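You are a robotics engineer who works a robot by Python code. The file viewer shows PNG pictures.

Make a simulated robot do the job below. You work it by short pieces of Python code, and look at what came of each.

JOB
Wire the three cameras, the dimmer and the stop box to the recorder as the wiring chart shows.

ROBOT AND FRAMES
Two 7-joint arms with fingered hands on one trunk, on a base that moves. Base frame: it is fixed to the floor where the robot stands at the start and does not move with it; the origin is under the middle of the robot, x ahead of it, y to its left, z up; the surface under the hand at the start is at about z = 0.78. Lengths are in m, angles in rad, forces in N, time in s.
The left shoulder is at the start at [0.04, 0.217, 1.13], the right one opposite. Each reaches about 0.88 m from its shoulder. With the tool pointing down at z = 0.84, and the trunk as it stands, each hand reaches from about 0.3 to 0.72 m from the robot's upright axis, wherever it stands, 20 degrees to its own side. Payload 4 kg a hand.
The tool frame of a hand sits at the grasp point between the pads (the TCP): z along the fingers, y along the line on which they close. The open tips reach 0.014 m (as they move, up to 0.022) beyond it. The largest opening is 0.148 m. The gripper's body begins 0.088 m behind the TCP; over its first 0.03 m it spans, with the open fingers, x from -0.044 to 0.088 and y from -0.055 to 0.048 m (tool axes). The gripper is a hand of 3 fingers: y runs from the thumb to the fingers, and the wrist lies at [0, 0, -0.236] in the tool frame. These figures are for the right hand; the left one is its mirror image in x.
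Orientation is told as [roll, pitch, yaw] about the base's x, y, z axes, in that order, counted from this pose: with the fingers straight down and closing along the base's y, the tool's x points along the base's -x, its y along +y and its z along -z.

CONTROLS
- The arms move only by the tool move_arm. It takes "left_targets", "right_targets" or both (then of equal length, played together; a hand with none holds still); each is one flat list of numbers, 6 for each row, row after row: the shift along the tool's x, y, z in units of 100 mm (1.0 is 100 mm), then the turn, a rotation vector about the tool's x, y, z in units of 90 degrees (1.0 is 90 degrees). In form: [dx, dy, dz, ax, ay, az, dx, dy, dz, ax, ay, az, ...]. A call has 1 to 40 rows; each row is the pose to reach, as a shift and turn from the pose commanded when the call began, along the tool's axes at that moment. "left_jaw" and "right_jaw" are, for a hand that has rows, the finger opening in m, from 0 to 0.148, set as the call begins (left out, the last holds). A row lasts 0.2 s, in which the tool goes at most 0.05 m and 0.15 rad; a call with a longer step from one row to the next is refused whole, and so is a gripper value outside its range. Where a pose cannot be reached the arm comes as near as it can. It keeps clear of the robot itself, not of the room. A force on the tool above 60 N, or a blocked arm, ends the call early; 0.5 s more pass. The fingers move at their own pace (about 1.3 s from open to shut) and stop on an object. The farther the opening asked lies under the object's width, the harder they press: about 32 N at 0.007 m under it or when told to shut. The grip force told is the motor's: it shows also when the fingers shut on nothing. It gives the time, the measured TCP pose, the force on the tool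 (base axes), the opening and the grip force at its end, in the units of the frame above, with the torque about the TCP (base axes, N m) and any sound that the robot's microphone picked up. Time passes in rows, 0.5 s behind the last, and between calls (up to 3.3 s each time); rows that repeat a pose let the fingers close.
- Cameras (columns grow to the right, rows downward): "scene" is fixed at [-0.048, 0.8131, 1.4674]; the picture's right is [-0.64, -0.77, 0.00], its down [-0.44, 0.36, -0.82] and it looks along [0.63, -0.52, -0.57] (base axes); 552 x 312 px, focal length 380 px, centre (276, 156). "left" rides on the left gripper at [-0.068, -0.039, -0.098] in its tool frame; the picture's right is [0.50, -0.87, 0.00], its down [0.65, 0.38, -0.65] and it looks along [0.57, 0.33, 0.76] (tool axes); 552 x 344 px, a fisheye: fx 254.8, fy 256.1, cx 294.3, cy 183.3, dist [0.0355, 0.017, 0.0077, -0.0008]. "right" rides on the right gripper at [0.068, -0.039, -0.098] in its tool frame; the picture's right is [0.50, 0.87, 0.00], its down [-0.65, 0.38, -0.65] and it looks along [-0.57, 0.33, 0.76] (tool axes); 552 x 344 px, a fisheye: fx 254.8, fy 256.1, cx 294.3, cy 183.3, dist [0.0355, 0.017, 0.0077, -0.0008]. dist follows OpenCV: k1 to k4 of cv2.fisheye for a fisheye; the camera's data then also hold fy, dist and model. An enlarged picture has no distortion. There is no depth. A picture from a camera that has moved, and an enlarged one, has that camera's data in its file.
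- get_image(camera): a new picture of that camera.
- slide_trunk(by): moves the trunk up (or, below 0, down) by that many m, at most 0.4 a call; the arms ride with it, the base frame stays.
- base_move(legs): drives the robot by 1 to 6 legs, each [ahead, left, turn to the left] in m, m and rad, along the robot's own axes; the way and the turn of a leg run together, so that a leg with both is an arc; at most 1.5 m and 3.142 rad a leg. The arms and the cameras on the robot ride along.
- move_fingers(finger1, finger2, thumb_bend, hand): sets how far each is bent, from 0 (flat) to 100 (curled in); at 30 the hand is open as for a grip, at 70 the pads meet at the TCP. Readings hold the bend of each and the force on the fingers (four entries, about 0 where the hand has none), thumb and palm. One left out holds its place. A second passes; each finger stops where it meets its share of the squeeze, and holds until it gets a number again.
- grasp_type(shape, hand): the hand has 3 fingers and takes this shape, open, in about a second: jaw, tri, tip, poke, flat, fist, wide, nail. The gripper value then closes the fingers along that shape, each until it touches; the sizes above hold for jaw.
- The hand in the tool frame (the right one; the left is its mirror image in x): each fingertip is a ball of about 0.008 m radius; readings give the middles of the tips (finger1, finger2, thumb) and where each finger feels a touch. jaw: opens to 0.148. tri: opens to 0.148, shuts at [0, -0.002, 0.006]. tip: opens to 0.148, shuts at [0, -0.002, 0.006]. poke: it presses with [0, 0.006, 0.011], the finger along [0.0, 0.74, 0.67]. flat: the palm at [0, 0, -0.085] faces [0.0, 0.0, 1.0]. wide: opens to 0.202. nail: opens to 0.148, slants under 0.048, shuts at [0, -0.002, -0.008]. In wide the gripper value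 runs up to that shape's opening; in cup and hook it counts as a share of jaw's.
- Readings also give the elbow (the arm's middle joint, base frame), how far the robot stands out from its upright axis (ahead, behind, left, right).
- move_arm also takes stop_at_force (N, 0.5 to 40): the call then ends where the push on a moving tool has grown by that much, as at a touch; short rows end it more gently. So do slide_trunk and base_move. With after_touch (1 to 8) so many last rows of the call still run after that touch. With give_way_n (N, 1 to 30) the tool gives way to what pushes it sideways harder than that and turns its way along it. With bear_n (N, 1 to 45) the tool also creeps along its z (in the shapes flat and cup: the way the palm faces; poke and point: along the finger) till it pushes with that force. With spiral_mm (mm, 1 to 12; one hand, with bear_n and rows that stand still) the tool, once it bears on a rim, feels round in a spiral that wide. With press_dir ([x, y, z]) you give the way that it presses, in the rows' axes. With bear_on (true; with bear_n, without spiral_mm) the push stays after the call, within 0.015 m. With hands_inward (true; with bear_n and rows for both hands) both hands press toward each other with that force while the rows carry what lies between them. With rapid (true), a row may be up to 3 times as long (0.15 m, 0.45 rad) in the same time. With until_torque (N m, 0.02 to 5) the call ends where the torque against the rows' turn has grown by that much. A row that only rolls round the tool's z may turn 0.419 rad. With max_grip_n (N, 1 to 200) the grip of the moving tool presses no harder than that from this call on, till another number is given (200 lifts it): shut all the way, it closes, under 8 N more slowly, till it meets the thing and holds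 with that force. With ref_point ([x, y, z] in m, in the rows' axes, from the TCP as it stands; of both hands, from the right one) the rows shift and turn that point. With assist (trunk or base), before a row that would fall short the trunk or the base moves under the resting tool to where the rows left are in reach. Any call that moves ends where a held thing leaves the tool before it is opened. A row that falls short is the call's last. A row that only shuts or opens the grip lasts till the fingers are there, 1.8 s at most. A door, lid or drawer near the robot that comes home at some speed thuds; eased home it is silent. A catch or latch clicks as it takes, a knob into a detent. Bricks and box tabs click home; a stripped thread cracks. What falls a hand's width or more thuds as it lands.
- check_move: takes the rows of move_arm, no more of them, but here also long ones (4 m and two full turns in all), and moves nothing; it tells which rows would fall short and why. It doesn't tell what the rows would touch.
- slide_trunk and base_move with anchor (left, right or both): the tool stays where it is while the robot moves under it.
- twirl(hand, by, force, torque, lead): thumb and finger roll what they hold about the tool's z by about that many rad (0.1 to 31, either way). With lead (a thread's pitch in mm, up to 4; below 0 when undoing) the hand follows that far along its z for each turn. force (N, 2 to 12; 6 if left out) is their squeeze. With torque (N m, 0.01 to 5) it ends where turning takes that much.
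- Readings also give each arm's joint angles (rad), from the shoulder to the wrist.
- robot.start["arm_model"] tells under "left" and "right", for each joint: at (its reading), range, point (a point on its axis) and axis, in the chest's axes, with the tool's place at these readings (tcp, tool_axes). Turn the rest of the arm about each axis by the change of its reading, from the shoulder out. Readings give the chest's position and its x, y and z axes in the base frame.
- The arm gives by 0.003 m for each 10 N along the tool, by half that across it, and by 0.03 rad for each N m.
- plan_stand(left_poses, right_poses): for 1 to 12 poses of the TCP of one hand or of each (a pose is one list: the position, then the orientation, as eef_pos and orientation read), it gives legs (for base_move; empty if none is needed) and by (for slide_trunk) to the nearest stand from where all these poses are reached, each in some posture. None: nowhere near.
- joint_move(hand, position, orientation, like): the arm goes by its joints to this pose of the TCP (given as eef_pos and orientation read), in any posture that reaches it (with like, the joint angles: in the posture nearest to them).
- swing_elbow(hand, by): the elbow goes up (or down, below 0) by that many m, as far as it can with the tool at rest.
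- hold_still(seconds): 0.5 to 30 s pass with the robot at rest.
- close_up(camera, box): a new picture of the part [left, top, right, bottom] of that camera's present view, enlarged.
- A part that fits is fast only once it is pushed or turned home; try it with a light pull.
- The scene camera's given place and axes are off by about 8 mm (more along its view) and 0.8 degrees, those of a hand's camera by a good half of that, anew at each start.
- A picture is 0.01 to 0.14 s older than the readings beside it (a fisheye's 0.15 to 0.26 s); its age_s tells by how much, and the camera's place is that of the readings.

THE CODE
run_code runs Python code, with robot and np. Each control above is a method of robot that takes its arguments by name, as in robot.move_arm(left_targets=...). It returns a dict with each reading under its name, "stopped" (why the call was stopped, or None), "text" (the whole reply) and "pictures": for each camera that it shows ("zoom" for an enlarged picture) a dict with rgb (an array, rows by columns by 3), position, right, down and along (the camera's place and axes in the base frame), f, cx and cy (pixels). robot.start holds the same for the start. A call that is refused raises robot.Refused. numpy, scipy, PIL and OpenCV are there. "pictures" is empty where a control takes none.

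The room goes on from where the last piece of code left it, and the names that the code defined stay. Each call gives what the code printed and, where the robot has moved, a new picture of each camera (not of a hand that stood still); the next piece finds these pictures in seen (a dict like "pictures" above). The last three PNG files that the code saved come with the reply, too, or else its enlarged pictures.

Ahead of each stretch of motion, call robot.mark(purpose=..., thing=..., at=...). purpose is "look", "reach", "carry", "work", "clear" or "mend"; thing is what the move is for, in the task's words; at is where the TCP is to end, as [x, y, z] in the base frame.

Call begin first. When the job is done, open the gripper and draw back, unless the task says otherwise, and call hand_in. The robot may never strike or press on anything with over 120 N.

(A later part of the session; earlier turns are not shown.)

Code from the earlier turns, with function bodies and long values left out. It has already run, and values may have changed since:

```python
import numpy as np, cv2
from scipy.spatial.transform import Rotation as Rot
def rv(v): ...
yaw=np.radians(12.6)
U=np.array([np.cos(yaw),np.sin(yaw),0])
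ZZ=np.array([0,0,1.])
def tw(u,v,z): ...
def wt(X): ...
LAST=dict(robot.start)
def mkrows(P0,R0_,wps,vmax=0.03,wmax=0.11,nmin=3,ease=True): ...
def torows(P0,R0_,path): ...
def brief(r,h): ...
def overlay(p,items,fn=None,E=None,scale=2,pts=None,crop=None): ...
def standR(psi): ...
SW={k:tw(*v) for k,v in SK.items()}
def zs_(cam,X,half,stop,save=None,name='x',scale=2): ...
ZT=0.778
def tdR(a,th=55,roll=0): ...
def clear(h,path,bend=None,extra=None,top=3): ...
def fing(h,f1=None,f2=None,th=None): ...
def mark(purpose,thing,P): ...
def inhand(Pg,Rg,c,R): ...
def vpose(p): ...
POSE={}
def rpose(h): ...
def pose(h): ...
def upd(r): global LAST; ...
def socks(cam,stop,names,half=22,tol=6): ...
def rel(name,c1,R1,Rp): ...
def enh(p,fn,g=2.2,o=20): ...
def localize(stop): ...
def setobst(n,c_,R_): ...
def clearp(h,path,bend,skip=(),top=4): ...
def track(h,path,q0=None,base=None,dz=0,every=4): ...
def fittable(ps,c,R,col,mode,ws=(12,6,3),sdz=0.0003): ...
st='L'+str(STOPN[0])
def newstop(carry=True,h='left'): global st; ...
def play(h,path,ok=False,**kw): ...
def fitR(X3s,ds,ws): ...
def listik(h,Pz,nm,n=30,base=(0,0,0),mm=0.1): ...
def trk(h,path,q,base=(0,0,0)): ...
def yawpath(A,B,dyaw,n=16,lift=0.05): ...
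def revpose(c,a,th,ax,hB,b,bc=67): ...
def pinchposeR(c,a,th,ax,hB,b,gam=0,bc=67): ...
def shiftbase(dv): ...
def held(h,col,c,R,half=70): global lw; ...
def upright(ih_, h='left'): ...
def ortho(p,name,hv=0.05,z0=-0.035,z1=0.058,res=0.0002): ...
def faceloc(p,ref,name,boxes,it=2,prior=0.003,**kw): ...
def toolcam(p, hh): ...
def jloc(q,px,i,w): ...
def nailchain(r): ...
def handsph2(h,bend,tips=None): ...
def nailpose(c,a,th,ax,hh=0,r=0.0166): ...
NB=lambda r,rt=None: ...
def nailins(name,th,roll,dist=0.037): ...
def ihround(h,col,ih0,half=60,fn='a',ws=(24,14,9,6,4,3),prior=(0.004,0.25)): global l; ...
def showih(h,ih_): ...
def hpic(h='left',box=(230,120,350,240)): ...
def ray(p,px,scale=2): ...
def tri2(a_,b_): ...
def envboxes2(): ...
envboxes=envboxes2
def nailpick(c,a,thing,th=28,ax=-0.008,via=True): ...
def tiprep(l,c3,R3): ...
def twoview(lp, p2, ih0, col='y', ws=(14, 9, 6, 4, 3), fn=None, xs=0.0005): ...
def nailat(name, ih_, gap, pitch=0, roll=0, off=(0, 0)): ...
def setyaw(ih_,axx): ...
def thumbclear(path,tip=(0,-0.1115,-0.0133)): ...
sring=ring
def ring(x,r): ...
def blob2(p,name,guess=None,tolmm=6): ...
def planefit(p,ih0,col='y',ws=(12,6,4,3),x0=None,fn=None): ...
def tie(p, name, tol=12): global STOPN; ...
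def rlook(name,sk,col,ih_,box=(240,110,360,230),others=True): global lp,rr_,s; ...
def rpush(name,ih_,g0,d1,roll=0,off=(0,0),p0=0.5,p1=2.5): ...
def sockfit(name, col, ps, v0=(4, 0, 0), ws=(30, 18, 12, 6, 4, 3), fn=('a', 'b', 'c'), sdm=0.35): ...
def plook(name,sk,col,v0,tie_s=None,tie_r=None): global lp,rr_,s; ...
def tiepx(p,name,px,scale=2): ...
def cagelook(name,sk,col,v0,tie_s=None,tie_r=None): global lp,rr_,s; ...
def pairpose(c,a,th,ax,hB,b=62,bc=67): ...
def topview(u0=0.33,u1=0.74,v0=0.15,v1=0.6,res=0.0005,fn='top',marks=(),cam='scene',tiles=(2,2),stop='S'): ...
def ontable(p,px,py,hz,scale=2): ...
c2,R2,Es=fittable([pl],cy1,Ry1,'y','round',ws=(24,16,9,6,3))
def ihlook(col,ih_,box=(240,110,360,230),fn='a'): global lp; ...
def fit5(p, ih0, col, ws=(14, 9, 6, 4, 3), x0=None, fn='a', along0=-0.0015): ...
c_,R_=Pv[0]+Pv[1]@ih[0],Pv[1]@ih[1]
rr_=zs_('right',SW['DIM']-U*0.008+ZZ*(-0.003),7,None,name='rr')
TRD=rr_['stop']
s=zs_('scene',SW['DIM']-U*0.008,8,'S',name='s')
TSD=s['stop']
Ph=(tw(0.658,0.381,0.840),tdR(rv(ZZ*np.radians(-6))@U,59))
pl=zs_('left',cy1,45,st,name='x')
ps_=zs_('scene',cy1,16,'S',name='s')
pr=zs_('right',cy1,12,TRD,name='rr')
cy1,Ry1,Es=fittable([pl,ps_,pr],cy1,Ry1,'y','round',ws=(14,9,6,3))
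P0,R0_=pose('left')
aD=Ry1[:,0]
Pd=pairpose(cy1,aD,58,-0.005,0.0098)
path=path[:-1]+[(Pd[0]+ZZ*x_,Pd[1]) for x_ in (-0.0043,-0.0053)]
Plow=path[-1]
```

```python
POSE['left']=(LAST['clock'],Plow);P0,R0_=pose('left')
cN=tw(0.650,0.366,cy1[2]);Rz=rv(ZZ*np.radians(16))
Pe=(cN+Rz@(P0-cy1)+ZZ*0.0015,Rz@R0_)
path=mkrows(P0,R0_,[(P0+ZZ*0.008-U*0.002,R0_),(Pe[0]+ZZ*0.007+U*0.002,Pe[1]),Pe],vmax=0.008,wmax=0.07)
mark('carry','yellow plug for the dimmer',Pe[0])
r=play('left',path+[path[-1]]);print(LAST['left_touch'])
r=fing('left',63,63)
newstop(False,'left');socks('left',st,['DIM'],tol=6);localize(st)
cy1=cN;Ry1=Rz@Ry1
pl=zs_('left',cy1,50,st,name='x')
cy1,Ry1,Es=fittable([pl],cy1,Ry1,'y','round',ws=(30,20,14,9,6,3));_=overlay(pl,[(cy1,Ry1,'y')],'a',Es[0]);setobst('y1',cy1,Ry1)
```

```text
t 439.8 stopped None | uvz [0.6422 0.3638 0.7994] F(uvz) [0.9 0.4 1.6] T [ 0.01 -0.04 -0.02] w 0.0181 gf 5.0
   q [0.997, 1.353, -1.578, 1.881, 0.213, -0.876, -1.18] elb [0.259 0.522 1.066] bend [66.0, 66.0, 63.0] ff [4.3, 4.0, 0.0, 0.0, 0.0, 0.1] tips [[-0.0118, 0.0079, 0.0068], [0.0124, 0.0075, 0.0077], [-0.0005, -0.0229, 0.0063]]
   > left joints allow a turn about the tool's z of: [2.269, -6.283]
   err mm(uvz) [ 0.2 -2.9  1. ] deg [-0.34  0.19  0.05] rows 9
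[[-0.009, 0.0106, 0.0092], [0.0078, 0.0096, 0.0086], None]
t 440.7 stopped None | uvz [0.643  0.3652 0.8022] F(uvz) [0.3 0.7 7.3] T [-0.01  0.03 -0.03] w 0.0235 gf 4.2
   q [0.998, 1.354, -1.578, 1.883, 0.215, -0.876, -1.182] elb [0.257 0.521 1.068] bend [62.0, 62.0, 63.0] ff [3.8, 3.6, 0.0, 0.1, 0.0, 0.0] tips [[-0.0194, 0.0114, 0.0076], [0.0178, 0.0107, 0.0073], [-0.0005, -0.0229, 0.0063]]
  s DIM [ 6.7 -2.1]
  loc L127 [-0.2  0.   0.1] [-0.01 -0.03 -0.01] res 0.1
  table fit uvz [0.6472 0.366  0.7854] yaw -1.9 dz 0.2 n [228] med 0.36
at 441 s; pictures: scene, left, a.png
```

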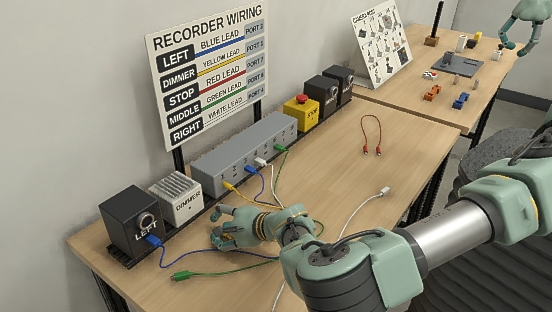

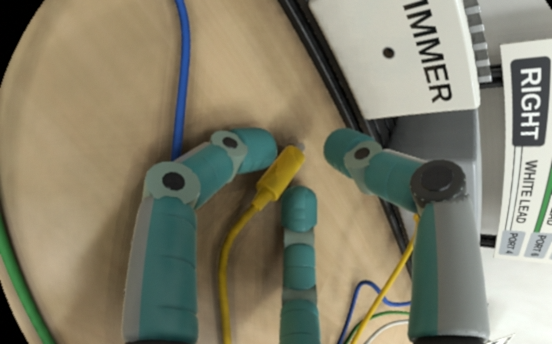

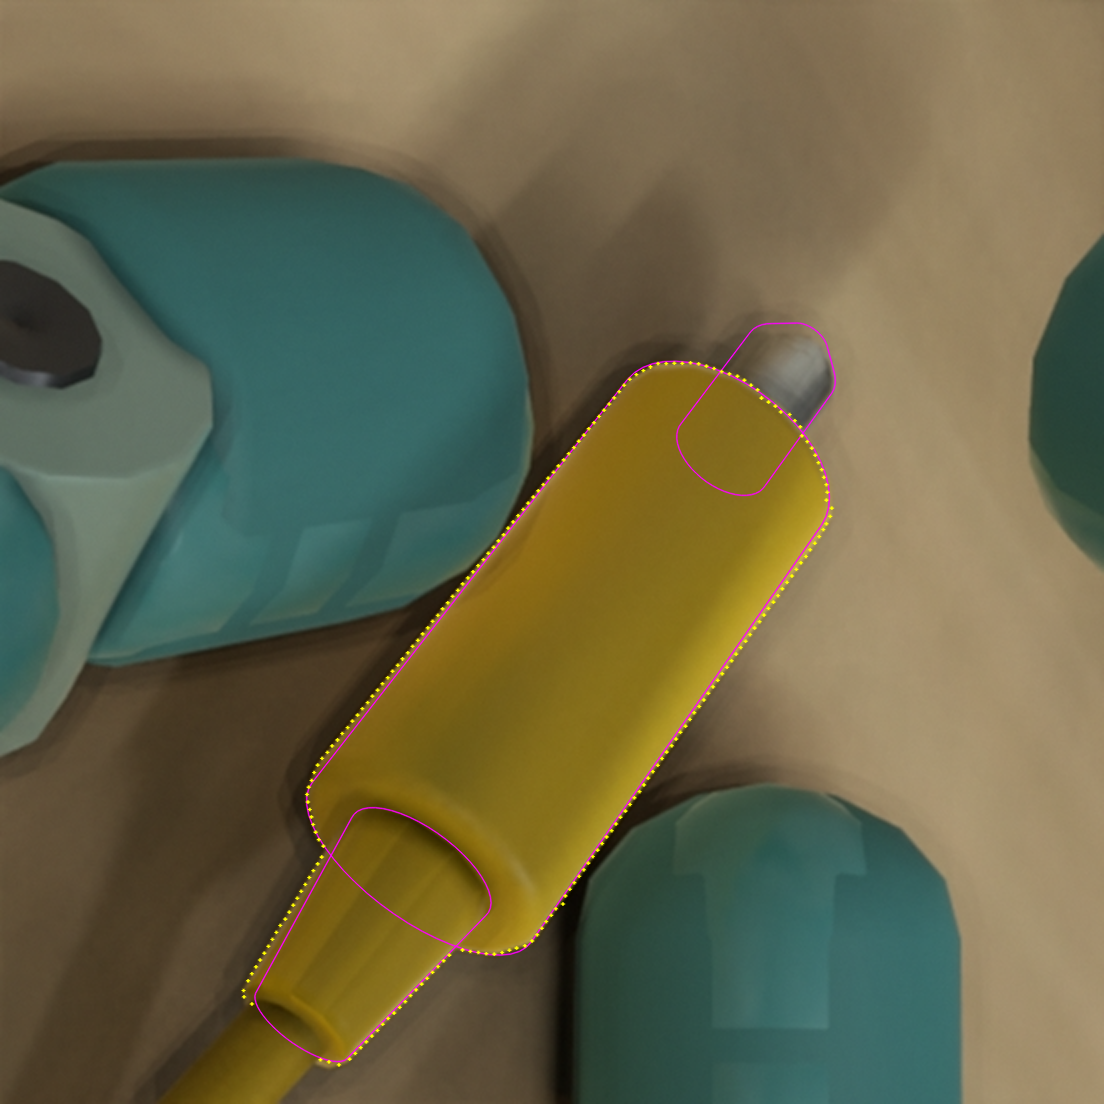

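```python
POSE['left']=(LAST['clock'],Pe);P0,R0_=pose('left')
a=Ry1[:,0];Pk=nailpose(cy1,a,26,-0.002,hh=-0.0012);print(wt(Pk[0]),wt(P0))
Ph=(Pk[0]+ZZ*0.028,Pk[1])
path=mkrows(P0,R0_,[(P0+ZZ*0.014,R0_),Ph],vmax=0.008,wmax=0.09)
clearp('left',path,[62,62,62]);track('left',path,every=2)
clearp('left',[Ph,Pk],NB(0.0175))
print(robot.check_move(left_targets=torows(P0,R0_,path))['text'])
```

```text
[0.6548 0.3657 0.784 ] [0.6436 0.3658 0.7973]
   plugs mm: [('y1', 5.5, 'f1ball', 0), ('g2', 68.8, 'f1pip', 0), ('y2', 69.6, 'f2dip', 9), ('inLEFT', 89.5, 'cam', 9)]
   clearance mm: [('table', np.float64(-0.7), 'f1tip', 0), ('dim', np.float64(26.8), 'thpip', 9), ('rail', np.float64(39.5), 'thtip', 9)]
    1 [ 1.    1.34 -1.58  1.87  0.23 -0.88 -1.19] elb [0.26 0.52 1.07] m 0.64 dq 0.02
    3 [ 1.03  1.35 -1.59  1.88  0.3  -0.87 -1.25] elb [0.26 0.52 1.07] m 0.64 dq 0.05
    5 [ 1.16  1.34 -1.62  1.83  0.67 -0.85 -1.57] elb [0.27 0.52 1.09] m 0.68 dq 0.23
    7 [ 1.32  1.28 -1.65  1.68  1.25 -0.97 -2.  ] elb [0.29 0.5  1.1 ] m 0.83 dq 0.28
    9 [ 1.37  1.22 -1.65  1.56  1.51 -1.09 -2.16] elb [0.31 0.49 1.1 ] m 0.84 dq 0.08
   plugs mm: [('y1', -1.1, 'thball', 1), ('g2', 60.1, 'f1pip', 1), ('y2', 68.8, 'f2dip', 0), ('inLEFT', 69.6, 'cam', 1)]
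   clearance mm: [('table', np.float64(-1.6), 'f1dist', 1), ('dim', np.float64(20.3), 'thpip', 0), ('rail', np.float64(34.2), 'thdip', 1)]
every row is in reach
left fingertips at the last pose, as now bent (base frame): [[0.54, 0.525, 0.8], [0.548, 0.489, 0.8], [0.573, 0.513, 0.817]]
at 441 s; pictures: scene
```

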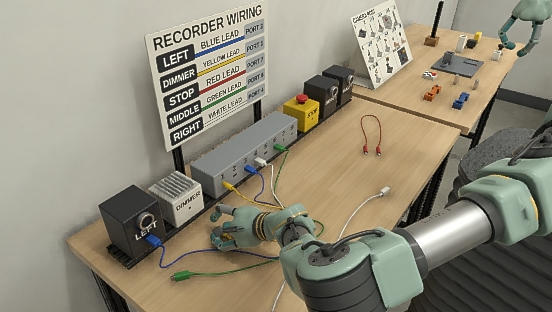

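```python
mark('reach','yellow plug for the dimmer',Pk[0])
r=play('left',path+[path[-1]]*2)
newstop(False,'left');socks('left',st,['DIM'],tol=6);localize(st)
pl=zs_('left',cy1,50,st,name='x')
c2,R2,Es=fittable([pl],cy1,Ry1,'y','round',ws=(30,20,14,9,6,3));_=overlay(pl,[(c2,R2,'y')],'a',Es[0]);print(wt(c2-cy1)*1000,wt(vpose(pl)[0]))
```

```text
t 442.0 stopped stopped in row 5 (left hand): the held thing left the tool; the commanded pose is now the measured one | uvz [0.642  0.3645 0.8098] F(uvz) [ 1.3 -0.   0. ] T [-0.01 -0.01  0.02] w 0.0215 gf 0.0
   q [1.018, 1.367, -1.573, 1.904, 0.26, -0.885, -1.216] elb [0.256 0.526 1.07 ] bend [64.0, 64.0, 63.0] ff [0.0, 0.1, 0.1, 0.0, 0.0, 0.0] tips [[-0.0169, 0.0099, 0.0058], [0.0168, 0.0096, 0.006], [-0.0005, -0.0229, 0.0063]]
   > left joints allow a turn about the tool's z of: [1.92, -6.283]
   > stopped in row 5 (left hand): the held thing left the tool; the commanded pose is now the measured one
   err mm(uvz) [-12.3  -0.6  -7.1] deg [31.53 -2.5  -2.8 ] rows 12
Traceback (most recent call last):
  File "code408", line 2, in <module>
    r=play('left',path+[path[-1]]*2)
  File "code274", line 5, in play
    if r['stopped'] and not ok: raise Stop(r['stopped'])
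                                ^^^^^^^^^^^^^^^^^^^^^^^^
Stop: stopped in row 5 (left hand): the held thing left the tool; the commanded pose is now the measured one
at 442 s; pictures: scene, left
```

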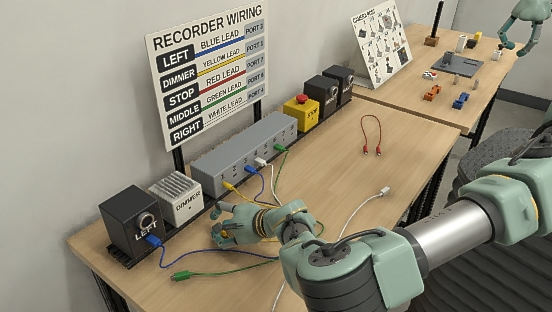

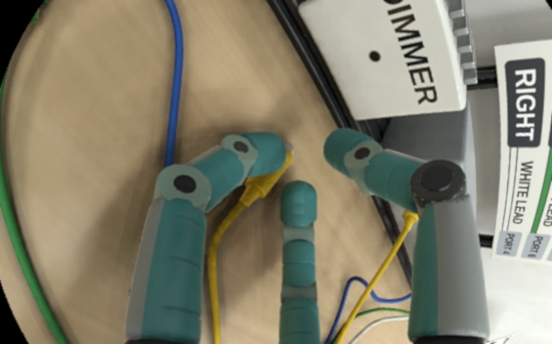

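```python
POSE.pop('left',None);P0,R0_=pose('left')
Ph=(Pk[0]+ZZ*0.024,Pk[1])
path=mkrows(P0,R0_,[(P0*0.6+Ph[0]*0.4+ZZ*0.005,R0_@rv(Rot.from_matrix(R0_.T@Ph[1]).as_rotvec()*0.35)),Ph],vmax=0.008,wmax=0.09)
r=play('left',path+[path[-1]]*2,left_jaw=0.0215);print(LAST['left_shape'])
newstop(False,'left');socks('left',st,['DIM'],tol=6);localize(st)
pl=zs_('left',cy1,50,st,name='x')
c2,R2,Es=fittable([pl],cy1,Ry1,'y','round',ws=(30,20,14,9,6,3));_=overlay(pl,[(c2,R2,'y')],'a',Es[0]);print(wt(c2-cy1)*1000,wt(vpose(pl)[0]))
```

```text
t 444.2 stopped None | uvz [0.6549 0.3656 0.807 ] F(uvz) [-0.4 -0.1  0.2] T [-0.   -0.01  0.  ] w 0.0208 gf 0.1
   q [1.374, 1.237, -1.642, 1.581, 1.503, -1.096, -2.162] elb [0.309 0.495 1.094] bend [70.0, 70.0, 57.0] ff [0.0, 0.1, 0.1, 0.1, 0.0, 0.0] tips [[-0.0161, 0.008, -0.0087], [0.0161, 0.0096, -0.0082], [-0.0001, -0.0187, -0.0081]]
   > left joints allow a turn about the tool's z of: [0.698, -5.061]
   err mm(uvz) [ 0.1 -0.1 -1. ] deg [ 0.18 -0.08  0.09] rows 10
nail
  s DIM [ 32.5 -30. ]
  loc L128 [-0.7  0.6  0.8] [-0.07 -0.07  0.  ] res 0.3
  table fit uvz [0.6476 0.3662 0.7852] yaw -2.5 dz 0.0 n [128] med 0.39
[ 0.3927  0.2149 -0.1847] [0.6554 0.3653 0.8067]
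at 444 s; pictures: scene, left, a.png
```

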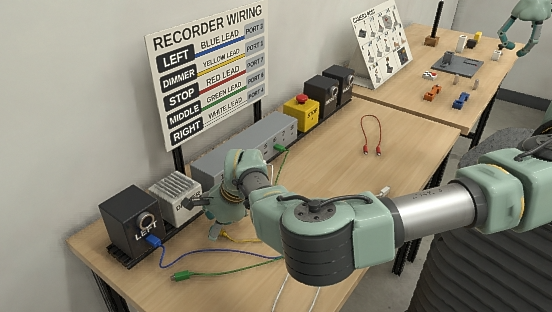

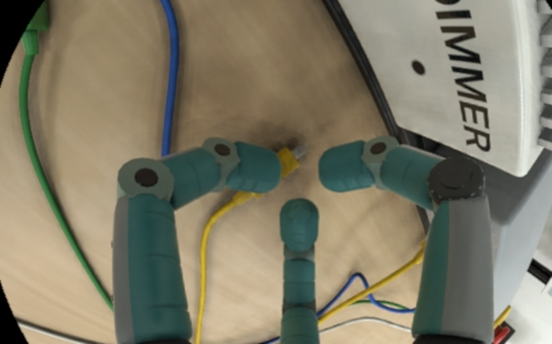

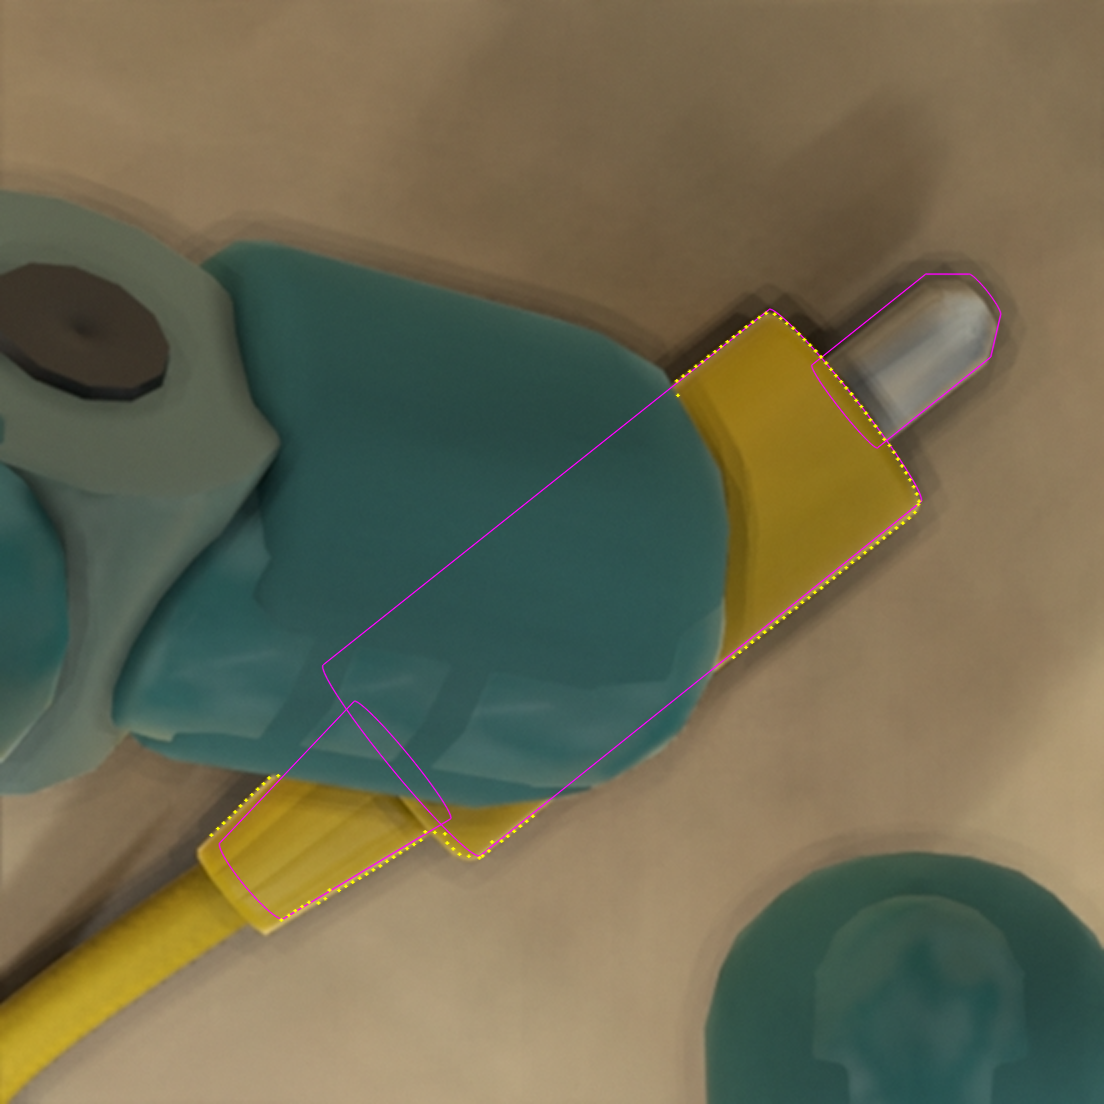

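```python
cy1,Ry1=c2,R2;a=Ry1[:,0];POSE['left']=(LAST['clock'],vpose(pl))
path=nailpick(cy1,a,'',th=26,ax=-0.002)
r=play('left',path,stop_at_force=2.5,ok=True);print(LAST['left_touch'])
r=upd(robot.hold_still(seconds=0.5))
newstop(True,'left');lp=hpic(box=(240,110,360,230))
c2,R2,Es=fittable([lp],cy1,Ry1,'y','round',ws=(14,9,6,3));ih=inhand(*vpose(lp),c2,R2)
ih=planefit(lp,ih,'y',fn='a');showih('left',ih)
```

```text
t 447.2 stopped stopped in row 12 (left hand): the force on the tool changed by as much as was asked; the commanded pose now lies on the row's line, as far along as the tool got | uvz [0.6539 0.3665 0.7859] F(uvz) [-0.6  0.1  0.3] T [ 0.    0.02 -0.02] w 0.0216 gf 0.1
   q [1.326, 1.223, -1.646, 1.555, 1.464, -1.038, -2.169] elb [0.311 0.493 1.085] bend [70.0, 70.0, 57.0] ff [0.4, 0.4, 0.0, 0.0, 0.0, 0.0] tips [[-0.0161, 0.008, -0.0087], [0.0161, 0.0096, -0.0082], [-0.0001, -0.0187, -0.0081]]
   > left joints allow a turn about the tool's z of: [0.698, -5.061]
   > stopped in row 12 (left hand): the force on the tool changed by as much as was asked; the commanded pose now lies on the row's line, as far along as the tool got
   err mm(uvz) [-0.7  0.3  4.6] deg [ 0.13 -0.19 -0.23] rows 13
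[None, [0.0153, 0.0154, -0.0003], None]
  table fit uvz [0.6472 0.3655 0.7853] yaw -2.9 dz 0.2 n [224] med 0.34
  theta_rel 26.1  ref along -1.32 up -0.69  n 224 med 0.44 dil -0.5
  centre [ 0.1  6.3 -4.6] axis [ 0.013 -0.898  0.44 ] theta_rel 26.1
   touch [[-6.0, 16.7, -6.8], [-5.9, -17.0, -7.2], None]
   tips  [[-4.2, 17.4, 2.0], [-4.3, -16.0, 1.8], [20.9, 0.5, 14.1]]
at 448 s; pictures: scene, left, a.png
```

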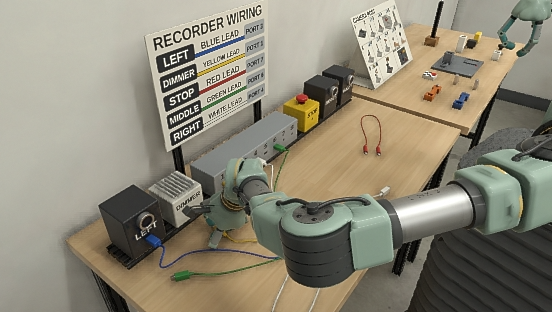

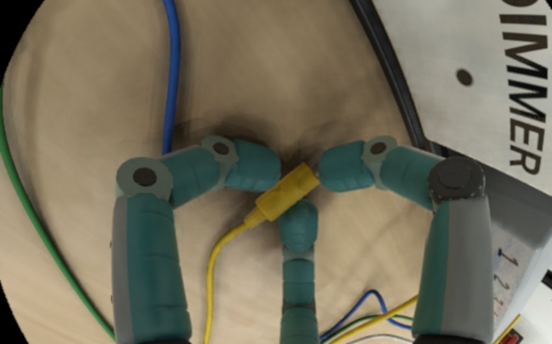

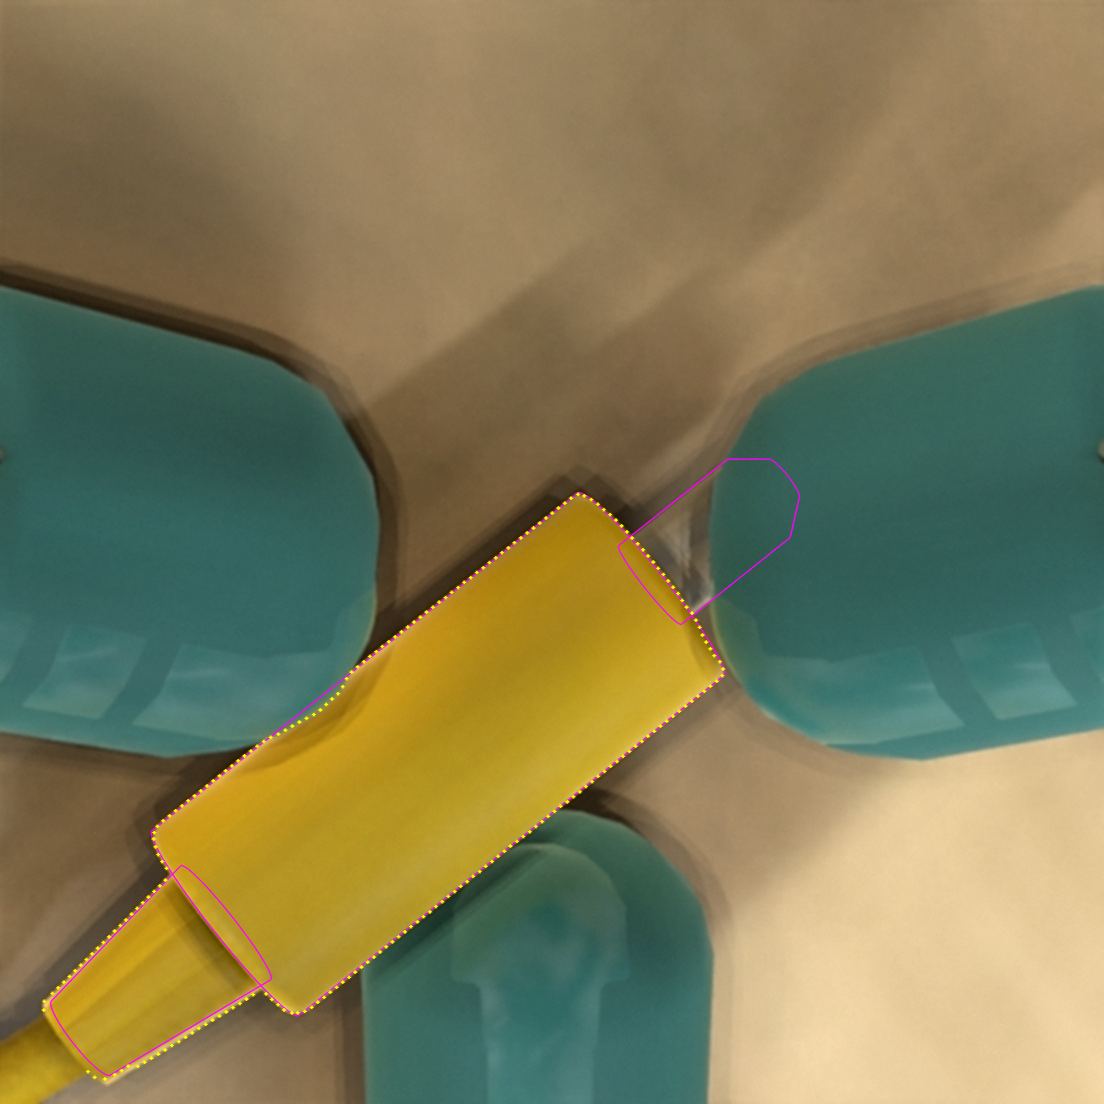

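```python
POSE.pop('left',None);P0,R0_=pose('left');Pq=(P0-ZZ*0.002,R0_)
r=play('left',[Pq]*7,left_jaw=0.0,max_grip_n=5);print(LAST['left_touch'])
lp=hpic(box=(240,110,360,230));ih=planefit(lp,ih,'y',fn='a',ws=(20,12,6,4,3));showih('left',ih)
```

```text
t 449.2 stopped None | uvz [0.6534 0.3666 0.7834] F(uvz) [1.  0.1 2.6] T [ 0.02 -0.01 -0.01] w 0.0149 gf 4.9
   q [1.323, 1.223, -1.646, 1.552, 1.471, -1.033, -2.178] elb [0.31  0.493 1.085] bend [73.0, 72.0, 59.0] ff [3.2, 3.6, 0.0, 0.0, 4.1, 0.0] tips [[-0.0128, 0.0057, -0.0094], [0.0123, 0.0073, -0.009], [-0.0006, -0.0145, -0.0091]]
   > left joints allow a turn about the tool's z of: [0.698, -5.061]
   err mm(uvz) [-0.2  0.1 -0.5] deg [-0.23  0.28 -0.07] rows 7
[[-0.0068, 0.007, -0.0061], [0.0062, 0.0073, -0.0062], [0.0013, -0.0082, -0.0042]]
  theta_rel 23.8  ref along -0.69 up -0.38  n 158 med 0.70 dil -2.3
  centre [ 0.1  7.  -4.7] axis [ 0.013 -0.915  0.404] theta_rel 23.8
   touch [[-0.6, 6.9, 1.3], [-0.8, -6.1, 1.3], [14.1, -1.0, 5.7]]
   tips  [[-0.9, 12.9, 4.9], [-1.9, -12.2, 3.8], [17.9, 0.9, 12.7]]
at 449 s; pictures: scene, left, a.png
```

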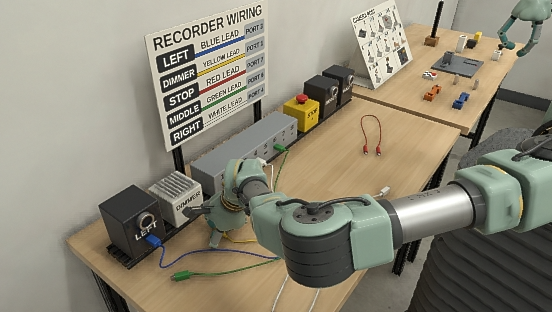

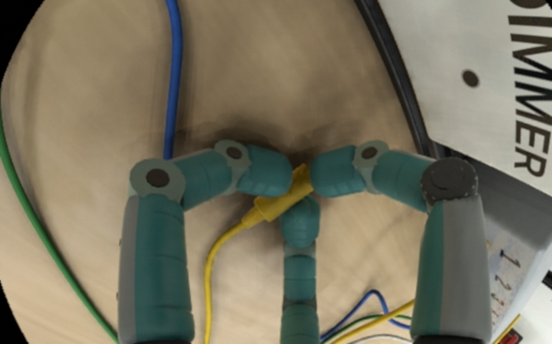

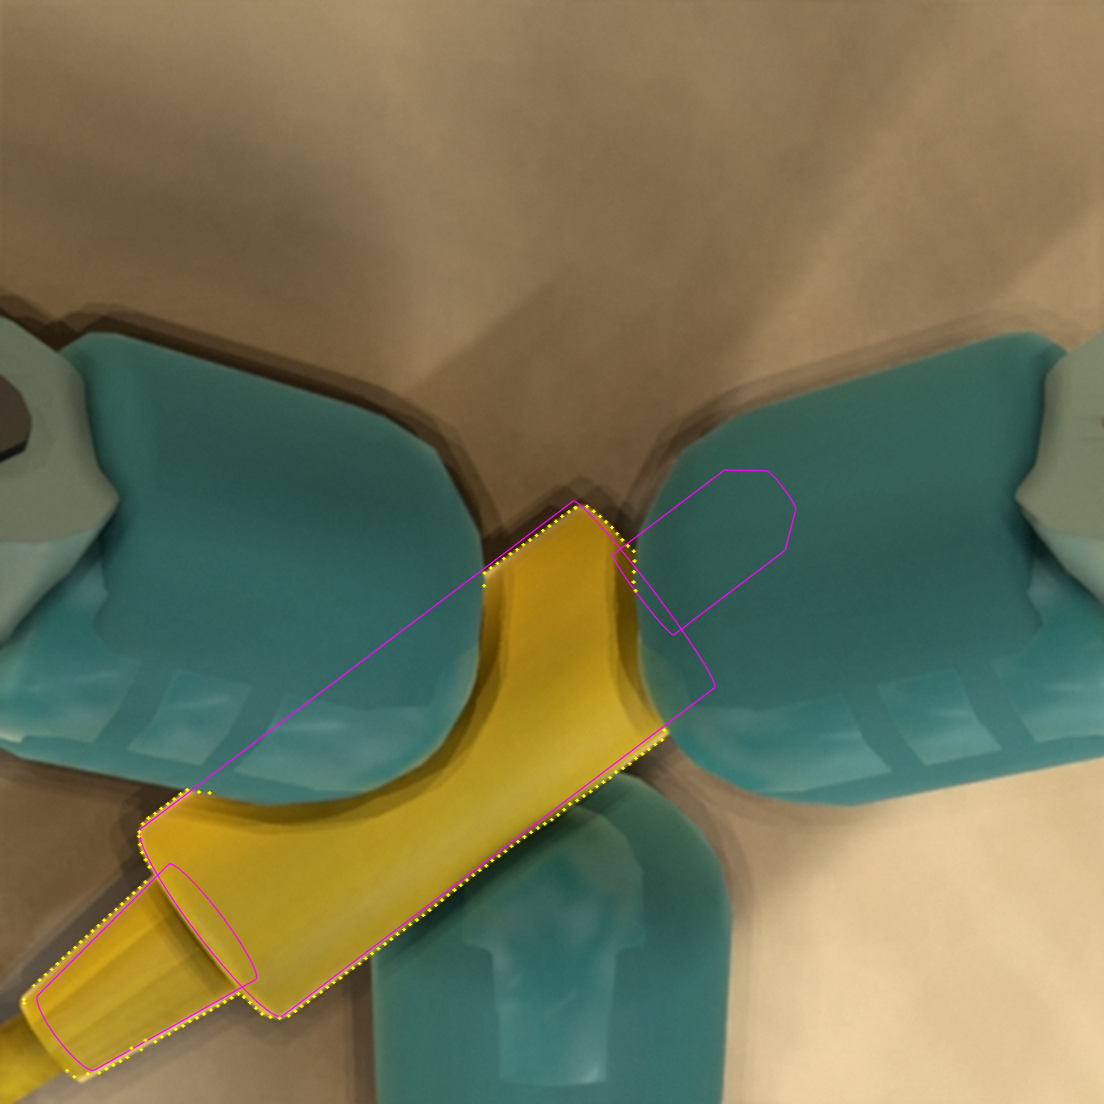

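```python
POSE['left']=(LAST['clock'],Pq);P0,R0_=pose('left')
path=[(P0+ZZ*x_,R0_) for x_ in (0.002,0.005,0.009,0.013,0.015,0.015,0.015,0.015)]
mark('carry','yellow plug to the dimmer',SW['DIM']-U*0.03)
r=play('left',path,left_jaw=0.0,max_grip_n=22);print(LAST['left_touch'])
lp=hpic(box=(240,110,360,230));ih=planefit(lp,ih,'y',fn='a',ws=(30,20,12,6,4,3),x0=0.0);showih('left',ih)
```

```text
t 450.9 stopped None | uvz [0.6533 0.3668 0.7986] F(uvz) [-0.2 -0.6  0.4] T [ 0.02 -0.06 -0.02] w 0.0114 gf 22.2
   q [1.349, 1.234, -1.634, 1.566, 1.501, -1.077, -2.178] elb [0.308 0.492 1.091] bend [73.0, 72.0, 61.0] ff [16.3, 19.7, 0.0, 0.1, 17.2, 0.1] tips [[-0.0107, 0.0062, -0.0086], [0.0132, 0.0059, -0.0086], [0.0002, -0.0122, -0.0088]]
   > left joints allow a turn about the tool's z of: [0.698, -5.061]
   err mm(uvz) [-0.1  0.2  0.2] deg [-0.11  0.03  0.05] rows 8
[[-0.0044, 0.0066, -0.0035], [0.0062, 0.0065, -0.0048], [-0.001, -0.0072, -0.0028]]
  theta_rel 33.0  ref along 0.55 up -2.08  n 142 med 0.60 dil -0.2
  centre [ 0.   7.1 -6.6] axis [ 0.013 -0.839  0.544] theta_rel 33.0
   touch [[2.1, 4.4, -2.4], [1.6, -6.2, -1.2], [14.1, 1.2, 4.6]]
   tips  [[-0.4, 10.7, 2.1], [0.1, -13.2, 2.3], [15.0, -0.0, 12.3]]
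at 451 s; pictures: scene, left, a.png
```

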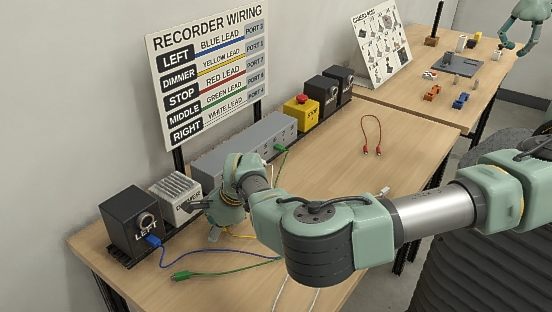

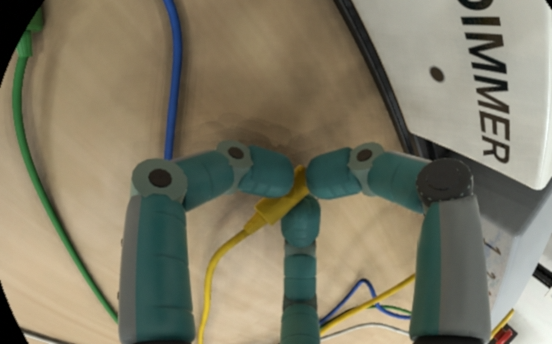

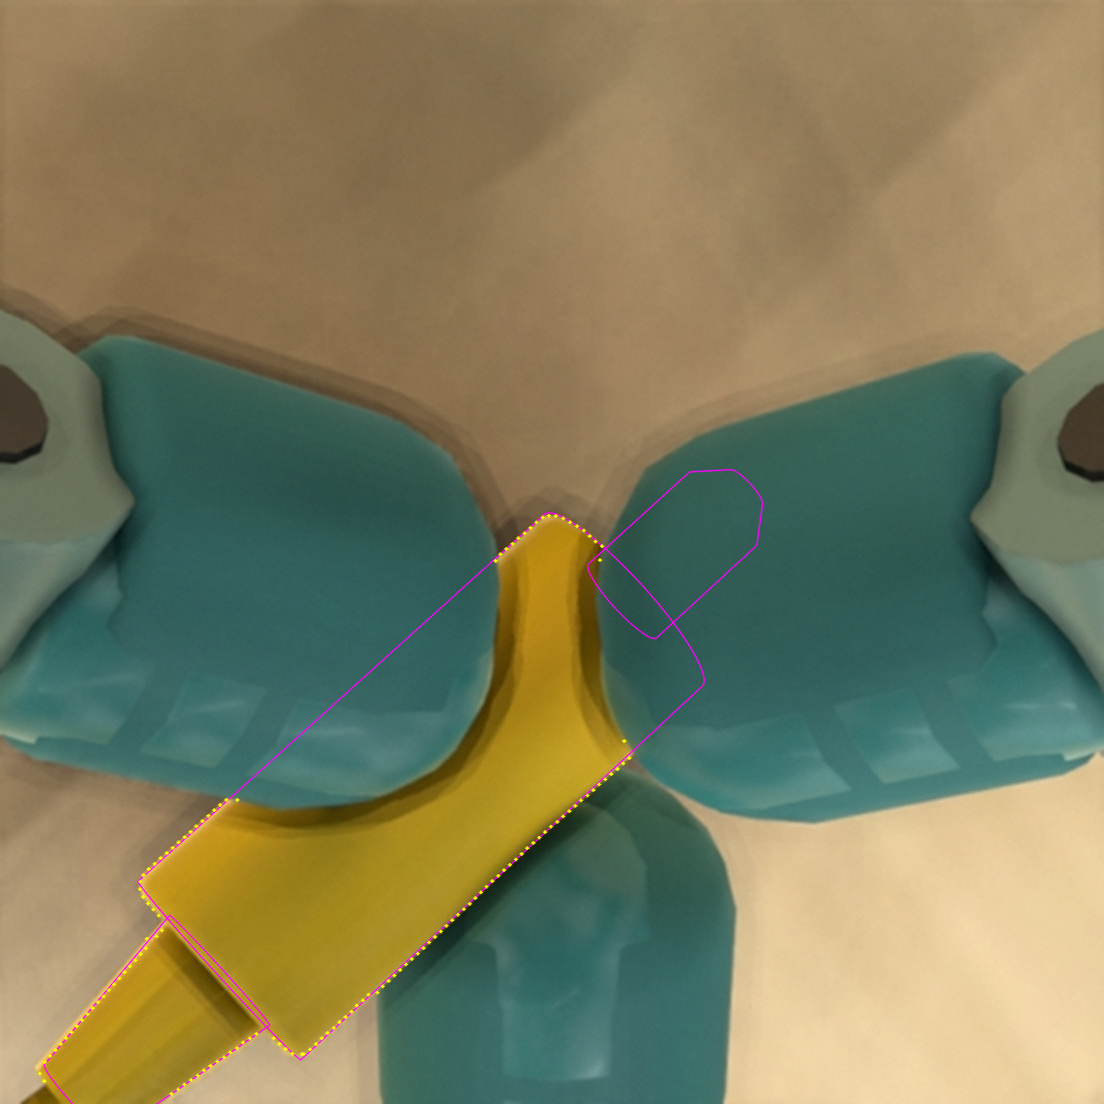

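```python
TS=[(0,-0.04,0.0),(0,-0.055,0.005),(0,-0.068,0.006),(0,-0.082,0.006),(0,-0.0927,-0.0012),(0,-0.1077,-0.0094),(0,-0.112,-0.014)]
def sweepclear(Pz):
    B=envboxes();out=[]
    for t_ in TS:
        X=wt(Pz[0]+Pz[1]@np.array(t_));out+=[(round(float(np.linalg.norm(X-np.clip(X,lo,hi))-0.0095)*1000,1),k,t_[1]) for k,(lo,hi) in B.items()]
    return sorted(out)[0]
for g,dz in ((0.095,0.012),(0.08,0.02),(0.07,0.025),(0.06,0.035),(0.075,0.03)):
    print(g,dz,sweepclear(nailat('DIM',ih,g,2,off=(0,dz))))
for g in (0.06,0.03,0.006,-0.005):
    print(g,end='');thumbclear([nailat('DIM',ih,g,2)])
Pc=nailat('DIM',ih,0.075,2,off=(-0.005,0.028));P0,R0_=pose('left')
path=mkrows(P0,R0_,[Pc],vmax=0.015,wmax=0.07);track('left',path,every=3)
q_=track('left',[nailat('DIM',ih,0.03,2,off=(0,0.01)),nailat('DIM',ih,0.006,2)],every=1)
```

```text
0.095 0.012 (26.0, 'dim', -0.0927)
0.08 0.02 (15.0, 'dim', -0.082)
0.07 0.025 (8.1, 'dim', -0.082)
0.06 0.035 (10.5, 'dim', -0.068)
0.075 0.03 (15.1, 'dim', -0.082)
0.06   thumb (9.2, 'dim')
0.03   thumb (9.2, 'dim')
0.006   thumb (9.2, 'dim')
-0.005   thumb (9.2, 'dim')
    2 [ 1.35  1.31 -1.62  1.69  1.39 -1.07 -2.06] elb [0.29 0.51 1.1 ] m 0.82 dq 0.06
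    5 [ 1.38  1.39 -1.6   1.81  1.31 -1.08 -1.97] elb [0.26 0.52 1.11] m 0.71 dq 0.02
    0 [ 1.35  1.28 -1.6   1.59  1.34 -0.99 -2.1 ] elb [0.3 0.5 1.1] m 0.90 dq 0.16
    1 [ 1.34  1.21 -1.6   1.47  1.37 -0.95 -2.17] elb [0.31 0.49 1.09] m 0.83 dq 0.12
at 451 s; pictures: none, as the robot has not moved
```

```python
r=play('left',path);print(LAST['left_touch'])
r=fing('left',th=0);print(LAST['left_touch'])
r=fing('left',th=0);print(LAST['left_touch'])
r=upd(robot.hold_still(seconds=0.5));brief(r,'left')
lp=hpic(box=(240,110,360,230));ih=planefit(lp,ih,'y',fn='a',ws=(30,20,12,6,4,3),x0=np.mean([t_[0] for t_ in LAST['left_fingertips'][:2]]));showih('left',ih)
```

```text
t 452.6 stopped None | uvz [0.6318 0.3818 0.8599] F(uvz) [-0.4  1.1 -1.1] T [ 0.03  0.02 -0.03] w 0.0113 gf 21.8
   q [1.384, 1.4, -1.581, 1.812, 1.337, -1.096, -1.995] elb [0.258 0.526 1.105] bend [73.0, 72.0, 61.0] ff [16.7, 20.8, 0.0, 0.0, 17.0, 0.0] tips [[-0.0107, 0.0062, -0.0086], [0.0132, 0.0059, -0.0086], [0.0002, -0.0122, -0.0088]]
   > left joints allow a turn about the tool's z of: [0.873, -4.887]
   err mm(uvz) [ 1.  -0.9  0.4] deg [ 0.25 -0.08  0.19] rows 6
[[-0.0045, 0.0072, -0.0034], [0.0064, 0.0066, -0.0037], [-0.0008, -0.0068, -0.0037]]
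t 453.9 stopped None | uvz [0.6317 0.3822 0.8599] F(uvz) [0.8 0.1 0.4] T [ 0.04 -0.02 -0.04] w 0.0651 gf 12.1
   q [1.384, 1.4, -1.581, 1.812, 1.339, -1.096, -1.997] elb [0.259 0.524 1.109] bend [74.0, 73.0, 35.0] ff [11.8, 12.0, 0.1, 0.0, 0.0, 0.0] tips [[-0.011, 0.0028, -0.0104], [0.0123, 0.0029, -0.0103], [0.0, -0.0762, -0.0028]]
[[-0.0045, 0.0024, -0.0081], [0.0067, 0.0033, -0.0081], None]
t 454.8 stopped None | uvz [0.6317 0.3822 0.8599] F(uvz) [ 0.5 -0.2  0.1] T [-0.03 -0.   -0.02] w 0.0966 gf 12.5
   q [1.384, 1.4, -1.581, 1.812, 1.339, -1.096, -1.997] elb [0.259 0.524 1.109] bend [74.0, 73.0, 1.0] ff [11.8, 12.1, 0.0, 0.0, 0.0, 0.1] tips [[-0.011, 0.0028, -0.0104], [0.0123, 0.0029, -0.0103], [0.0001, -0.1079, -0.0126]]
[[-0.0047, 0.0028, -0.0078], [0.0069, 0.0042, -0.0072], None]
t 455.3 stopped None | uvz [0.6317 0.3822 0.8599] F(uvz) [ 0.9  0.8 -0.1] T [-0.03 -0.02 -0.03] w 0.1003 gf 12.3
   q [1.384, 1.4, -1.581, 1.812, 1.339, -1.096, -1.997] elb [0.259 0.524 1.109] bend [74.0, 73.0, 1.0] ff [11.8, 12.1, 0.1, 0.1, 0.0, 0.0] tips [[-0.011, 0.0028, -0.0104], [0.0123, 0.0029, -0.0103], [0.0007, -0.1122, -0.014]]
  theta_rel 30.3  ref along -1.97 up -3.51  n 177 med 0.44 dil -0.5
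  centre [ 0.7  4.3 -6.6] axis [ 0.013 -0.863  0.504] theta_rel 30.3
   touch [[0.5, 4.6, 2.4], [0.9, -6.3, 0.4], None]
   tips  [[-0.7, 11.6, 4.0], [-0.5, -11.7, 3.9], [96.9, 1.2, 65.1]]
at 455 s; pictures: scene, left, a.png
```

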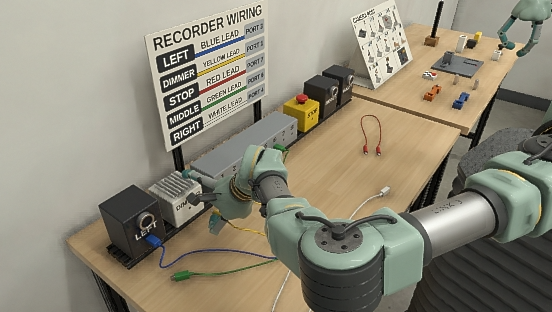

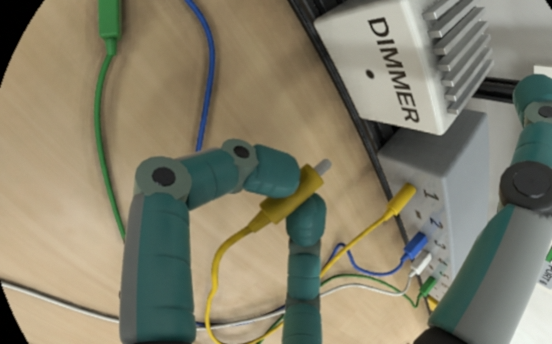

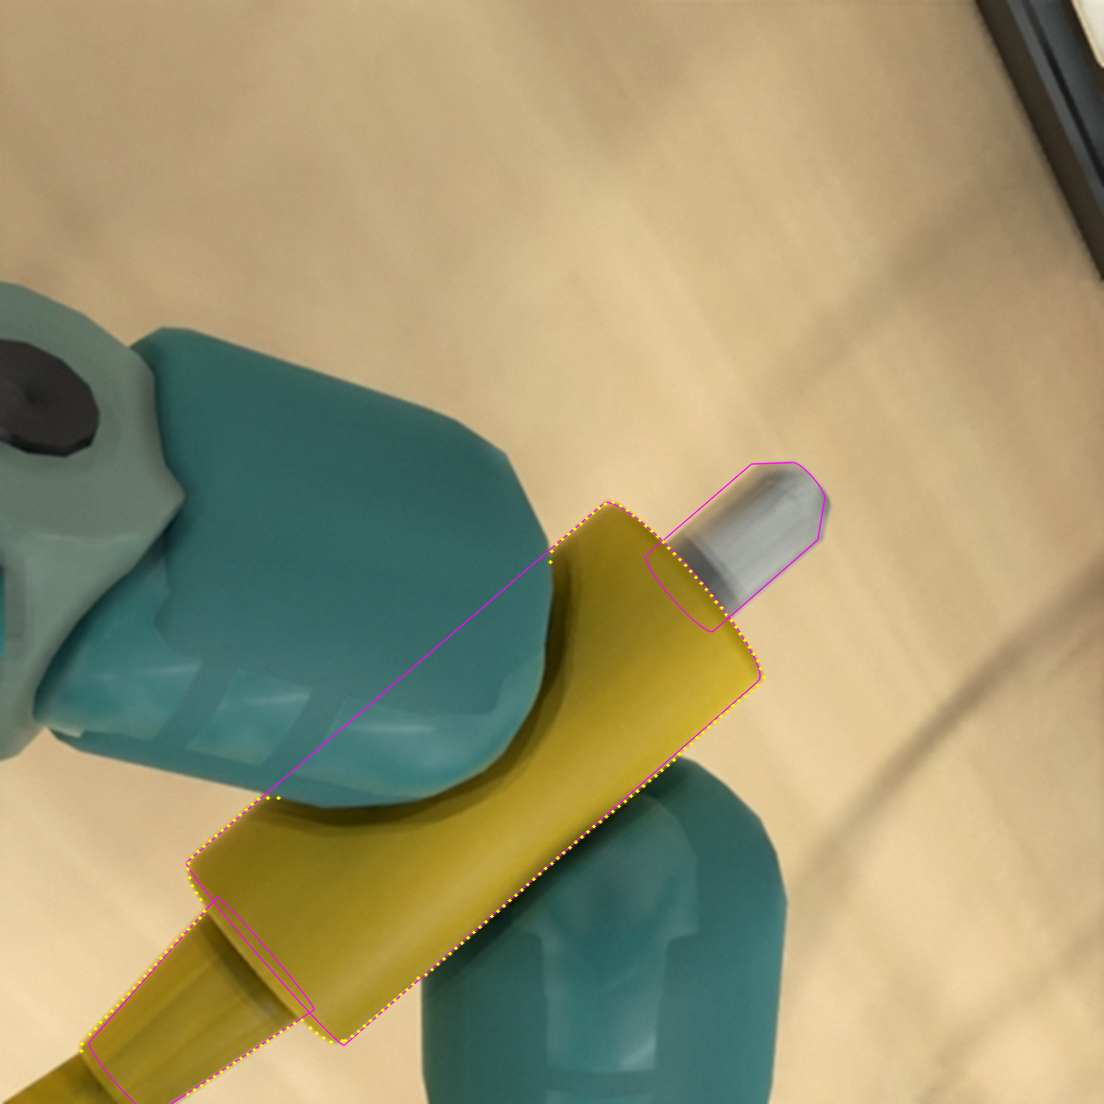

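```python
P0,R0_=pose('left');Pi=nailat('DIM',ih,0.0065,2,off=(0,0.0005))
path=mkrows(P0,R0_,[nailat('DIM',ih,0.03,2,off=(0,0.008)),Pi],vmax=0.014,wmax=0.07);thumbclear(path)
mark('carry','yellow plug to the dimmer',Pi[0])
r=play('left',path+[path[-1]]*2);print(LAST['left_touch'])
def rlook2(name,sk,col,ih_,ts=None,tr=None,box=(240,110,360,230)):
    global lp,s,rr_,c_,R_
    newstop(False,'left');socks('left',st,sk,tol=7);localize(st)
    lp=hpic(box=box);ih_=planefit(lp,ih_,col,x0=np.mean([t_[0] for t_ in LAST['left_fingertips'][:2]]));Pv=vpose(lp);c_,R_=Pv[0]+Pv[1]@ih_[0],Pv[1]@ih_[1];rel(name,c_,R_,R_);print('  axis',wt(R_[:,0]))
    overlay(enh(lp,None,1.5,5),[(c_,R_,col)],'a',pts=[sring(name)])
    for cam,t_,fn in(('scene',ts,'b'),('right',tr,'c')):
        if t_ is None: continue
        p_=zs_(cam,SW[name]-U*0.012,10,None,name=cam[0]+'x');p_['stop']=t_
        if cam=='scene': s=p_
        else: rr_=p_
        overlay(enh(p_,None,1.6,5),[(c_,R_,col)],fn,pts=[sring(name)])
    return ih_
ih=rlook2('DIM',['DIM'],'y',ih,TSD,TRD)
```

```text
thumb (3.7, 'dim')
t 457.0 stopped None | uvz [0.6971 0.3883 0.8302] F(uvz) [-0.   0.3  0. ] T [-0.01  0.    0.01] w 0.1 gf 12.0
   q [1.351, 1.216, -1.569, 1.464, 1.454, -1.025, -2.218] elb [0.314 0.492 1.092] bend [74.0, 73.0, 0.0] ff [11.8, 12.0, 0.0, 0.1, 0.1, 0.0] tips [[-0.011, 0.0028, -0.0104], [0.0123, 0.0029, -0.0103], [0.0007, -0.1122, -0.014]]
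   > left joints allow a turn about the tool's z of: [0.698, -5.236]
   err mm(uvz) [ 0.   0.3 -0.2] deg [-0.1   0.32  0.12] rows 8
[[-0.0053, 0.0035, -0.0081], [0.0069, 0.004, -0.0074], None]
  s DIM [ -2.4 -16. ]
  loc L130 [0.1 0.7 0. ] [-0.06  0.01  0.01] res 0.3
  theta_rel 30.0  ref along -2.04 up -3.56  n 177 med 0.44 dil -0.1
tip - socket (u,v,z) mm [-7.4   0.23 -1.77]  roll/pitch/yaw deg [0. 0. 0.]
  axis [ 0.9992 -0.0054  0.0391]
at 457 s; pictures: scene, left, a.png, b.png, c.png
```

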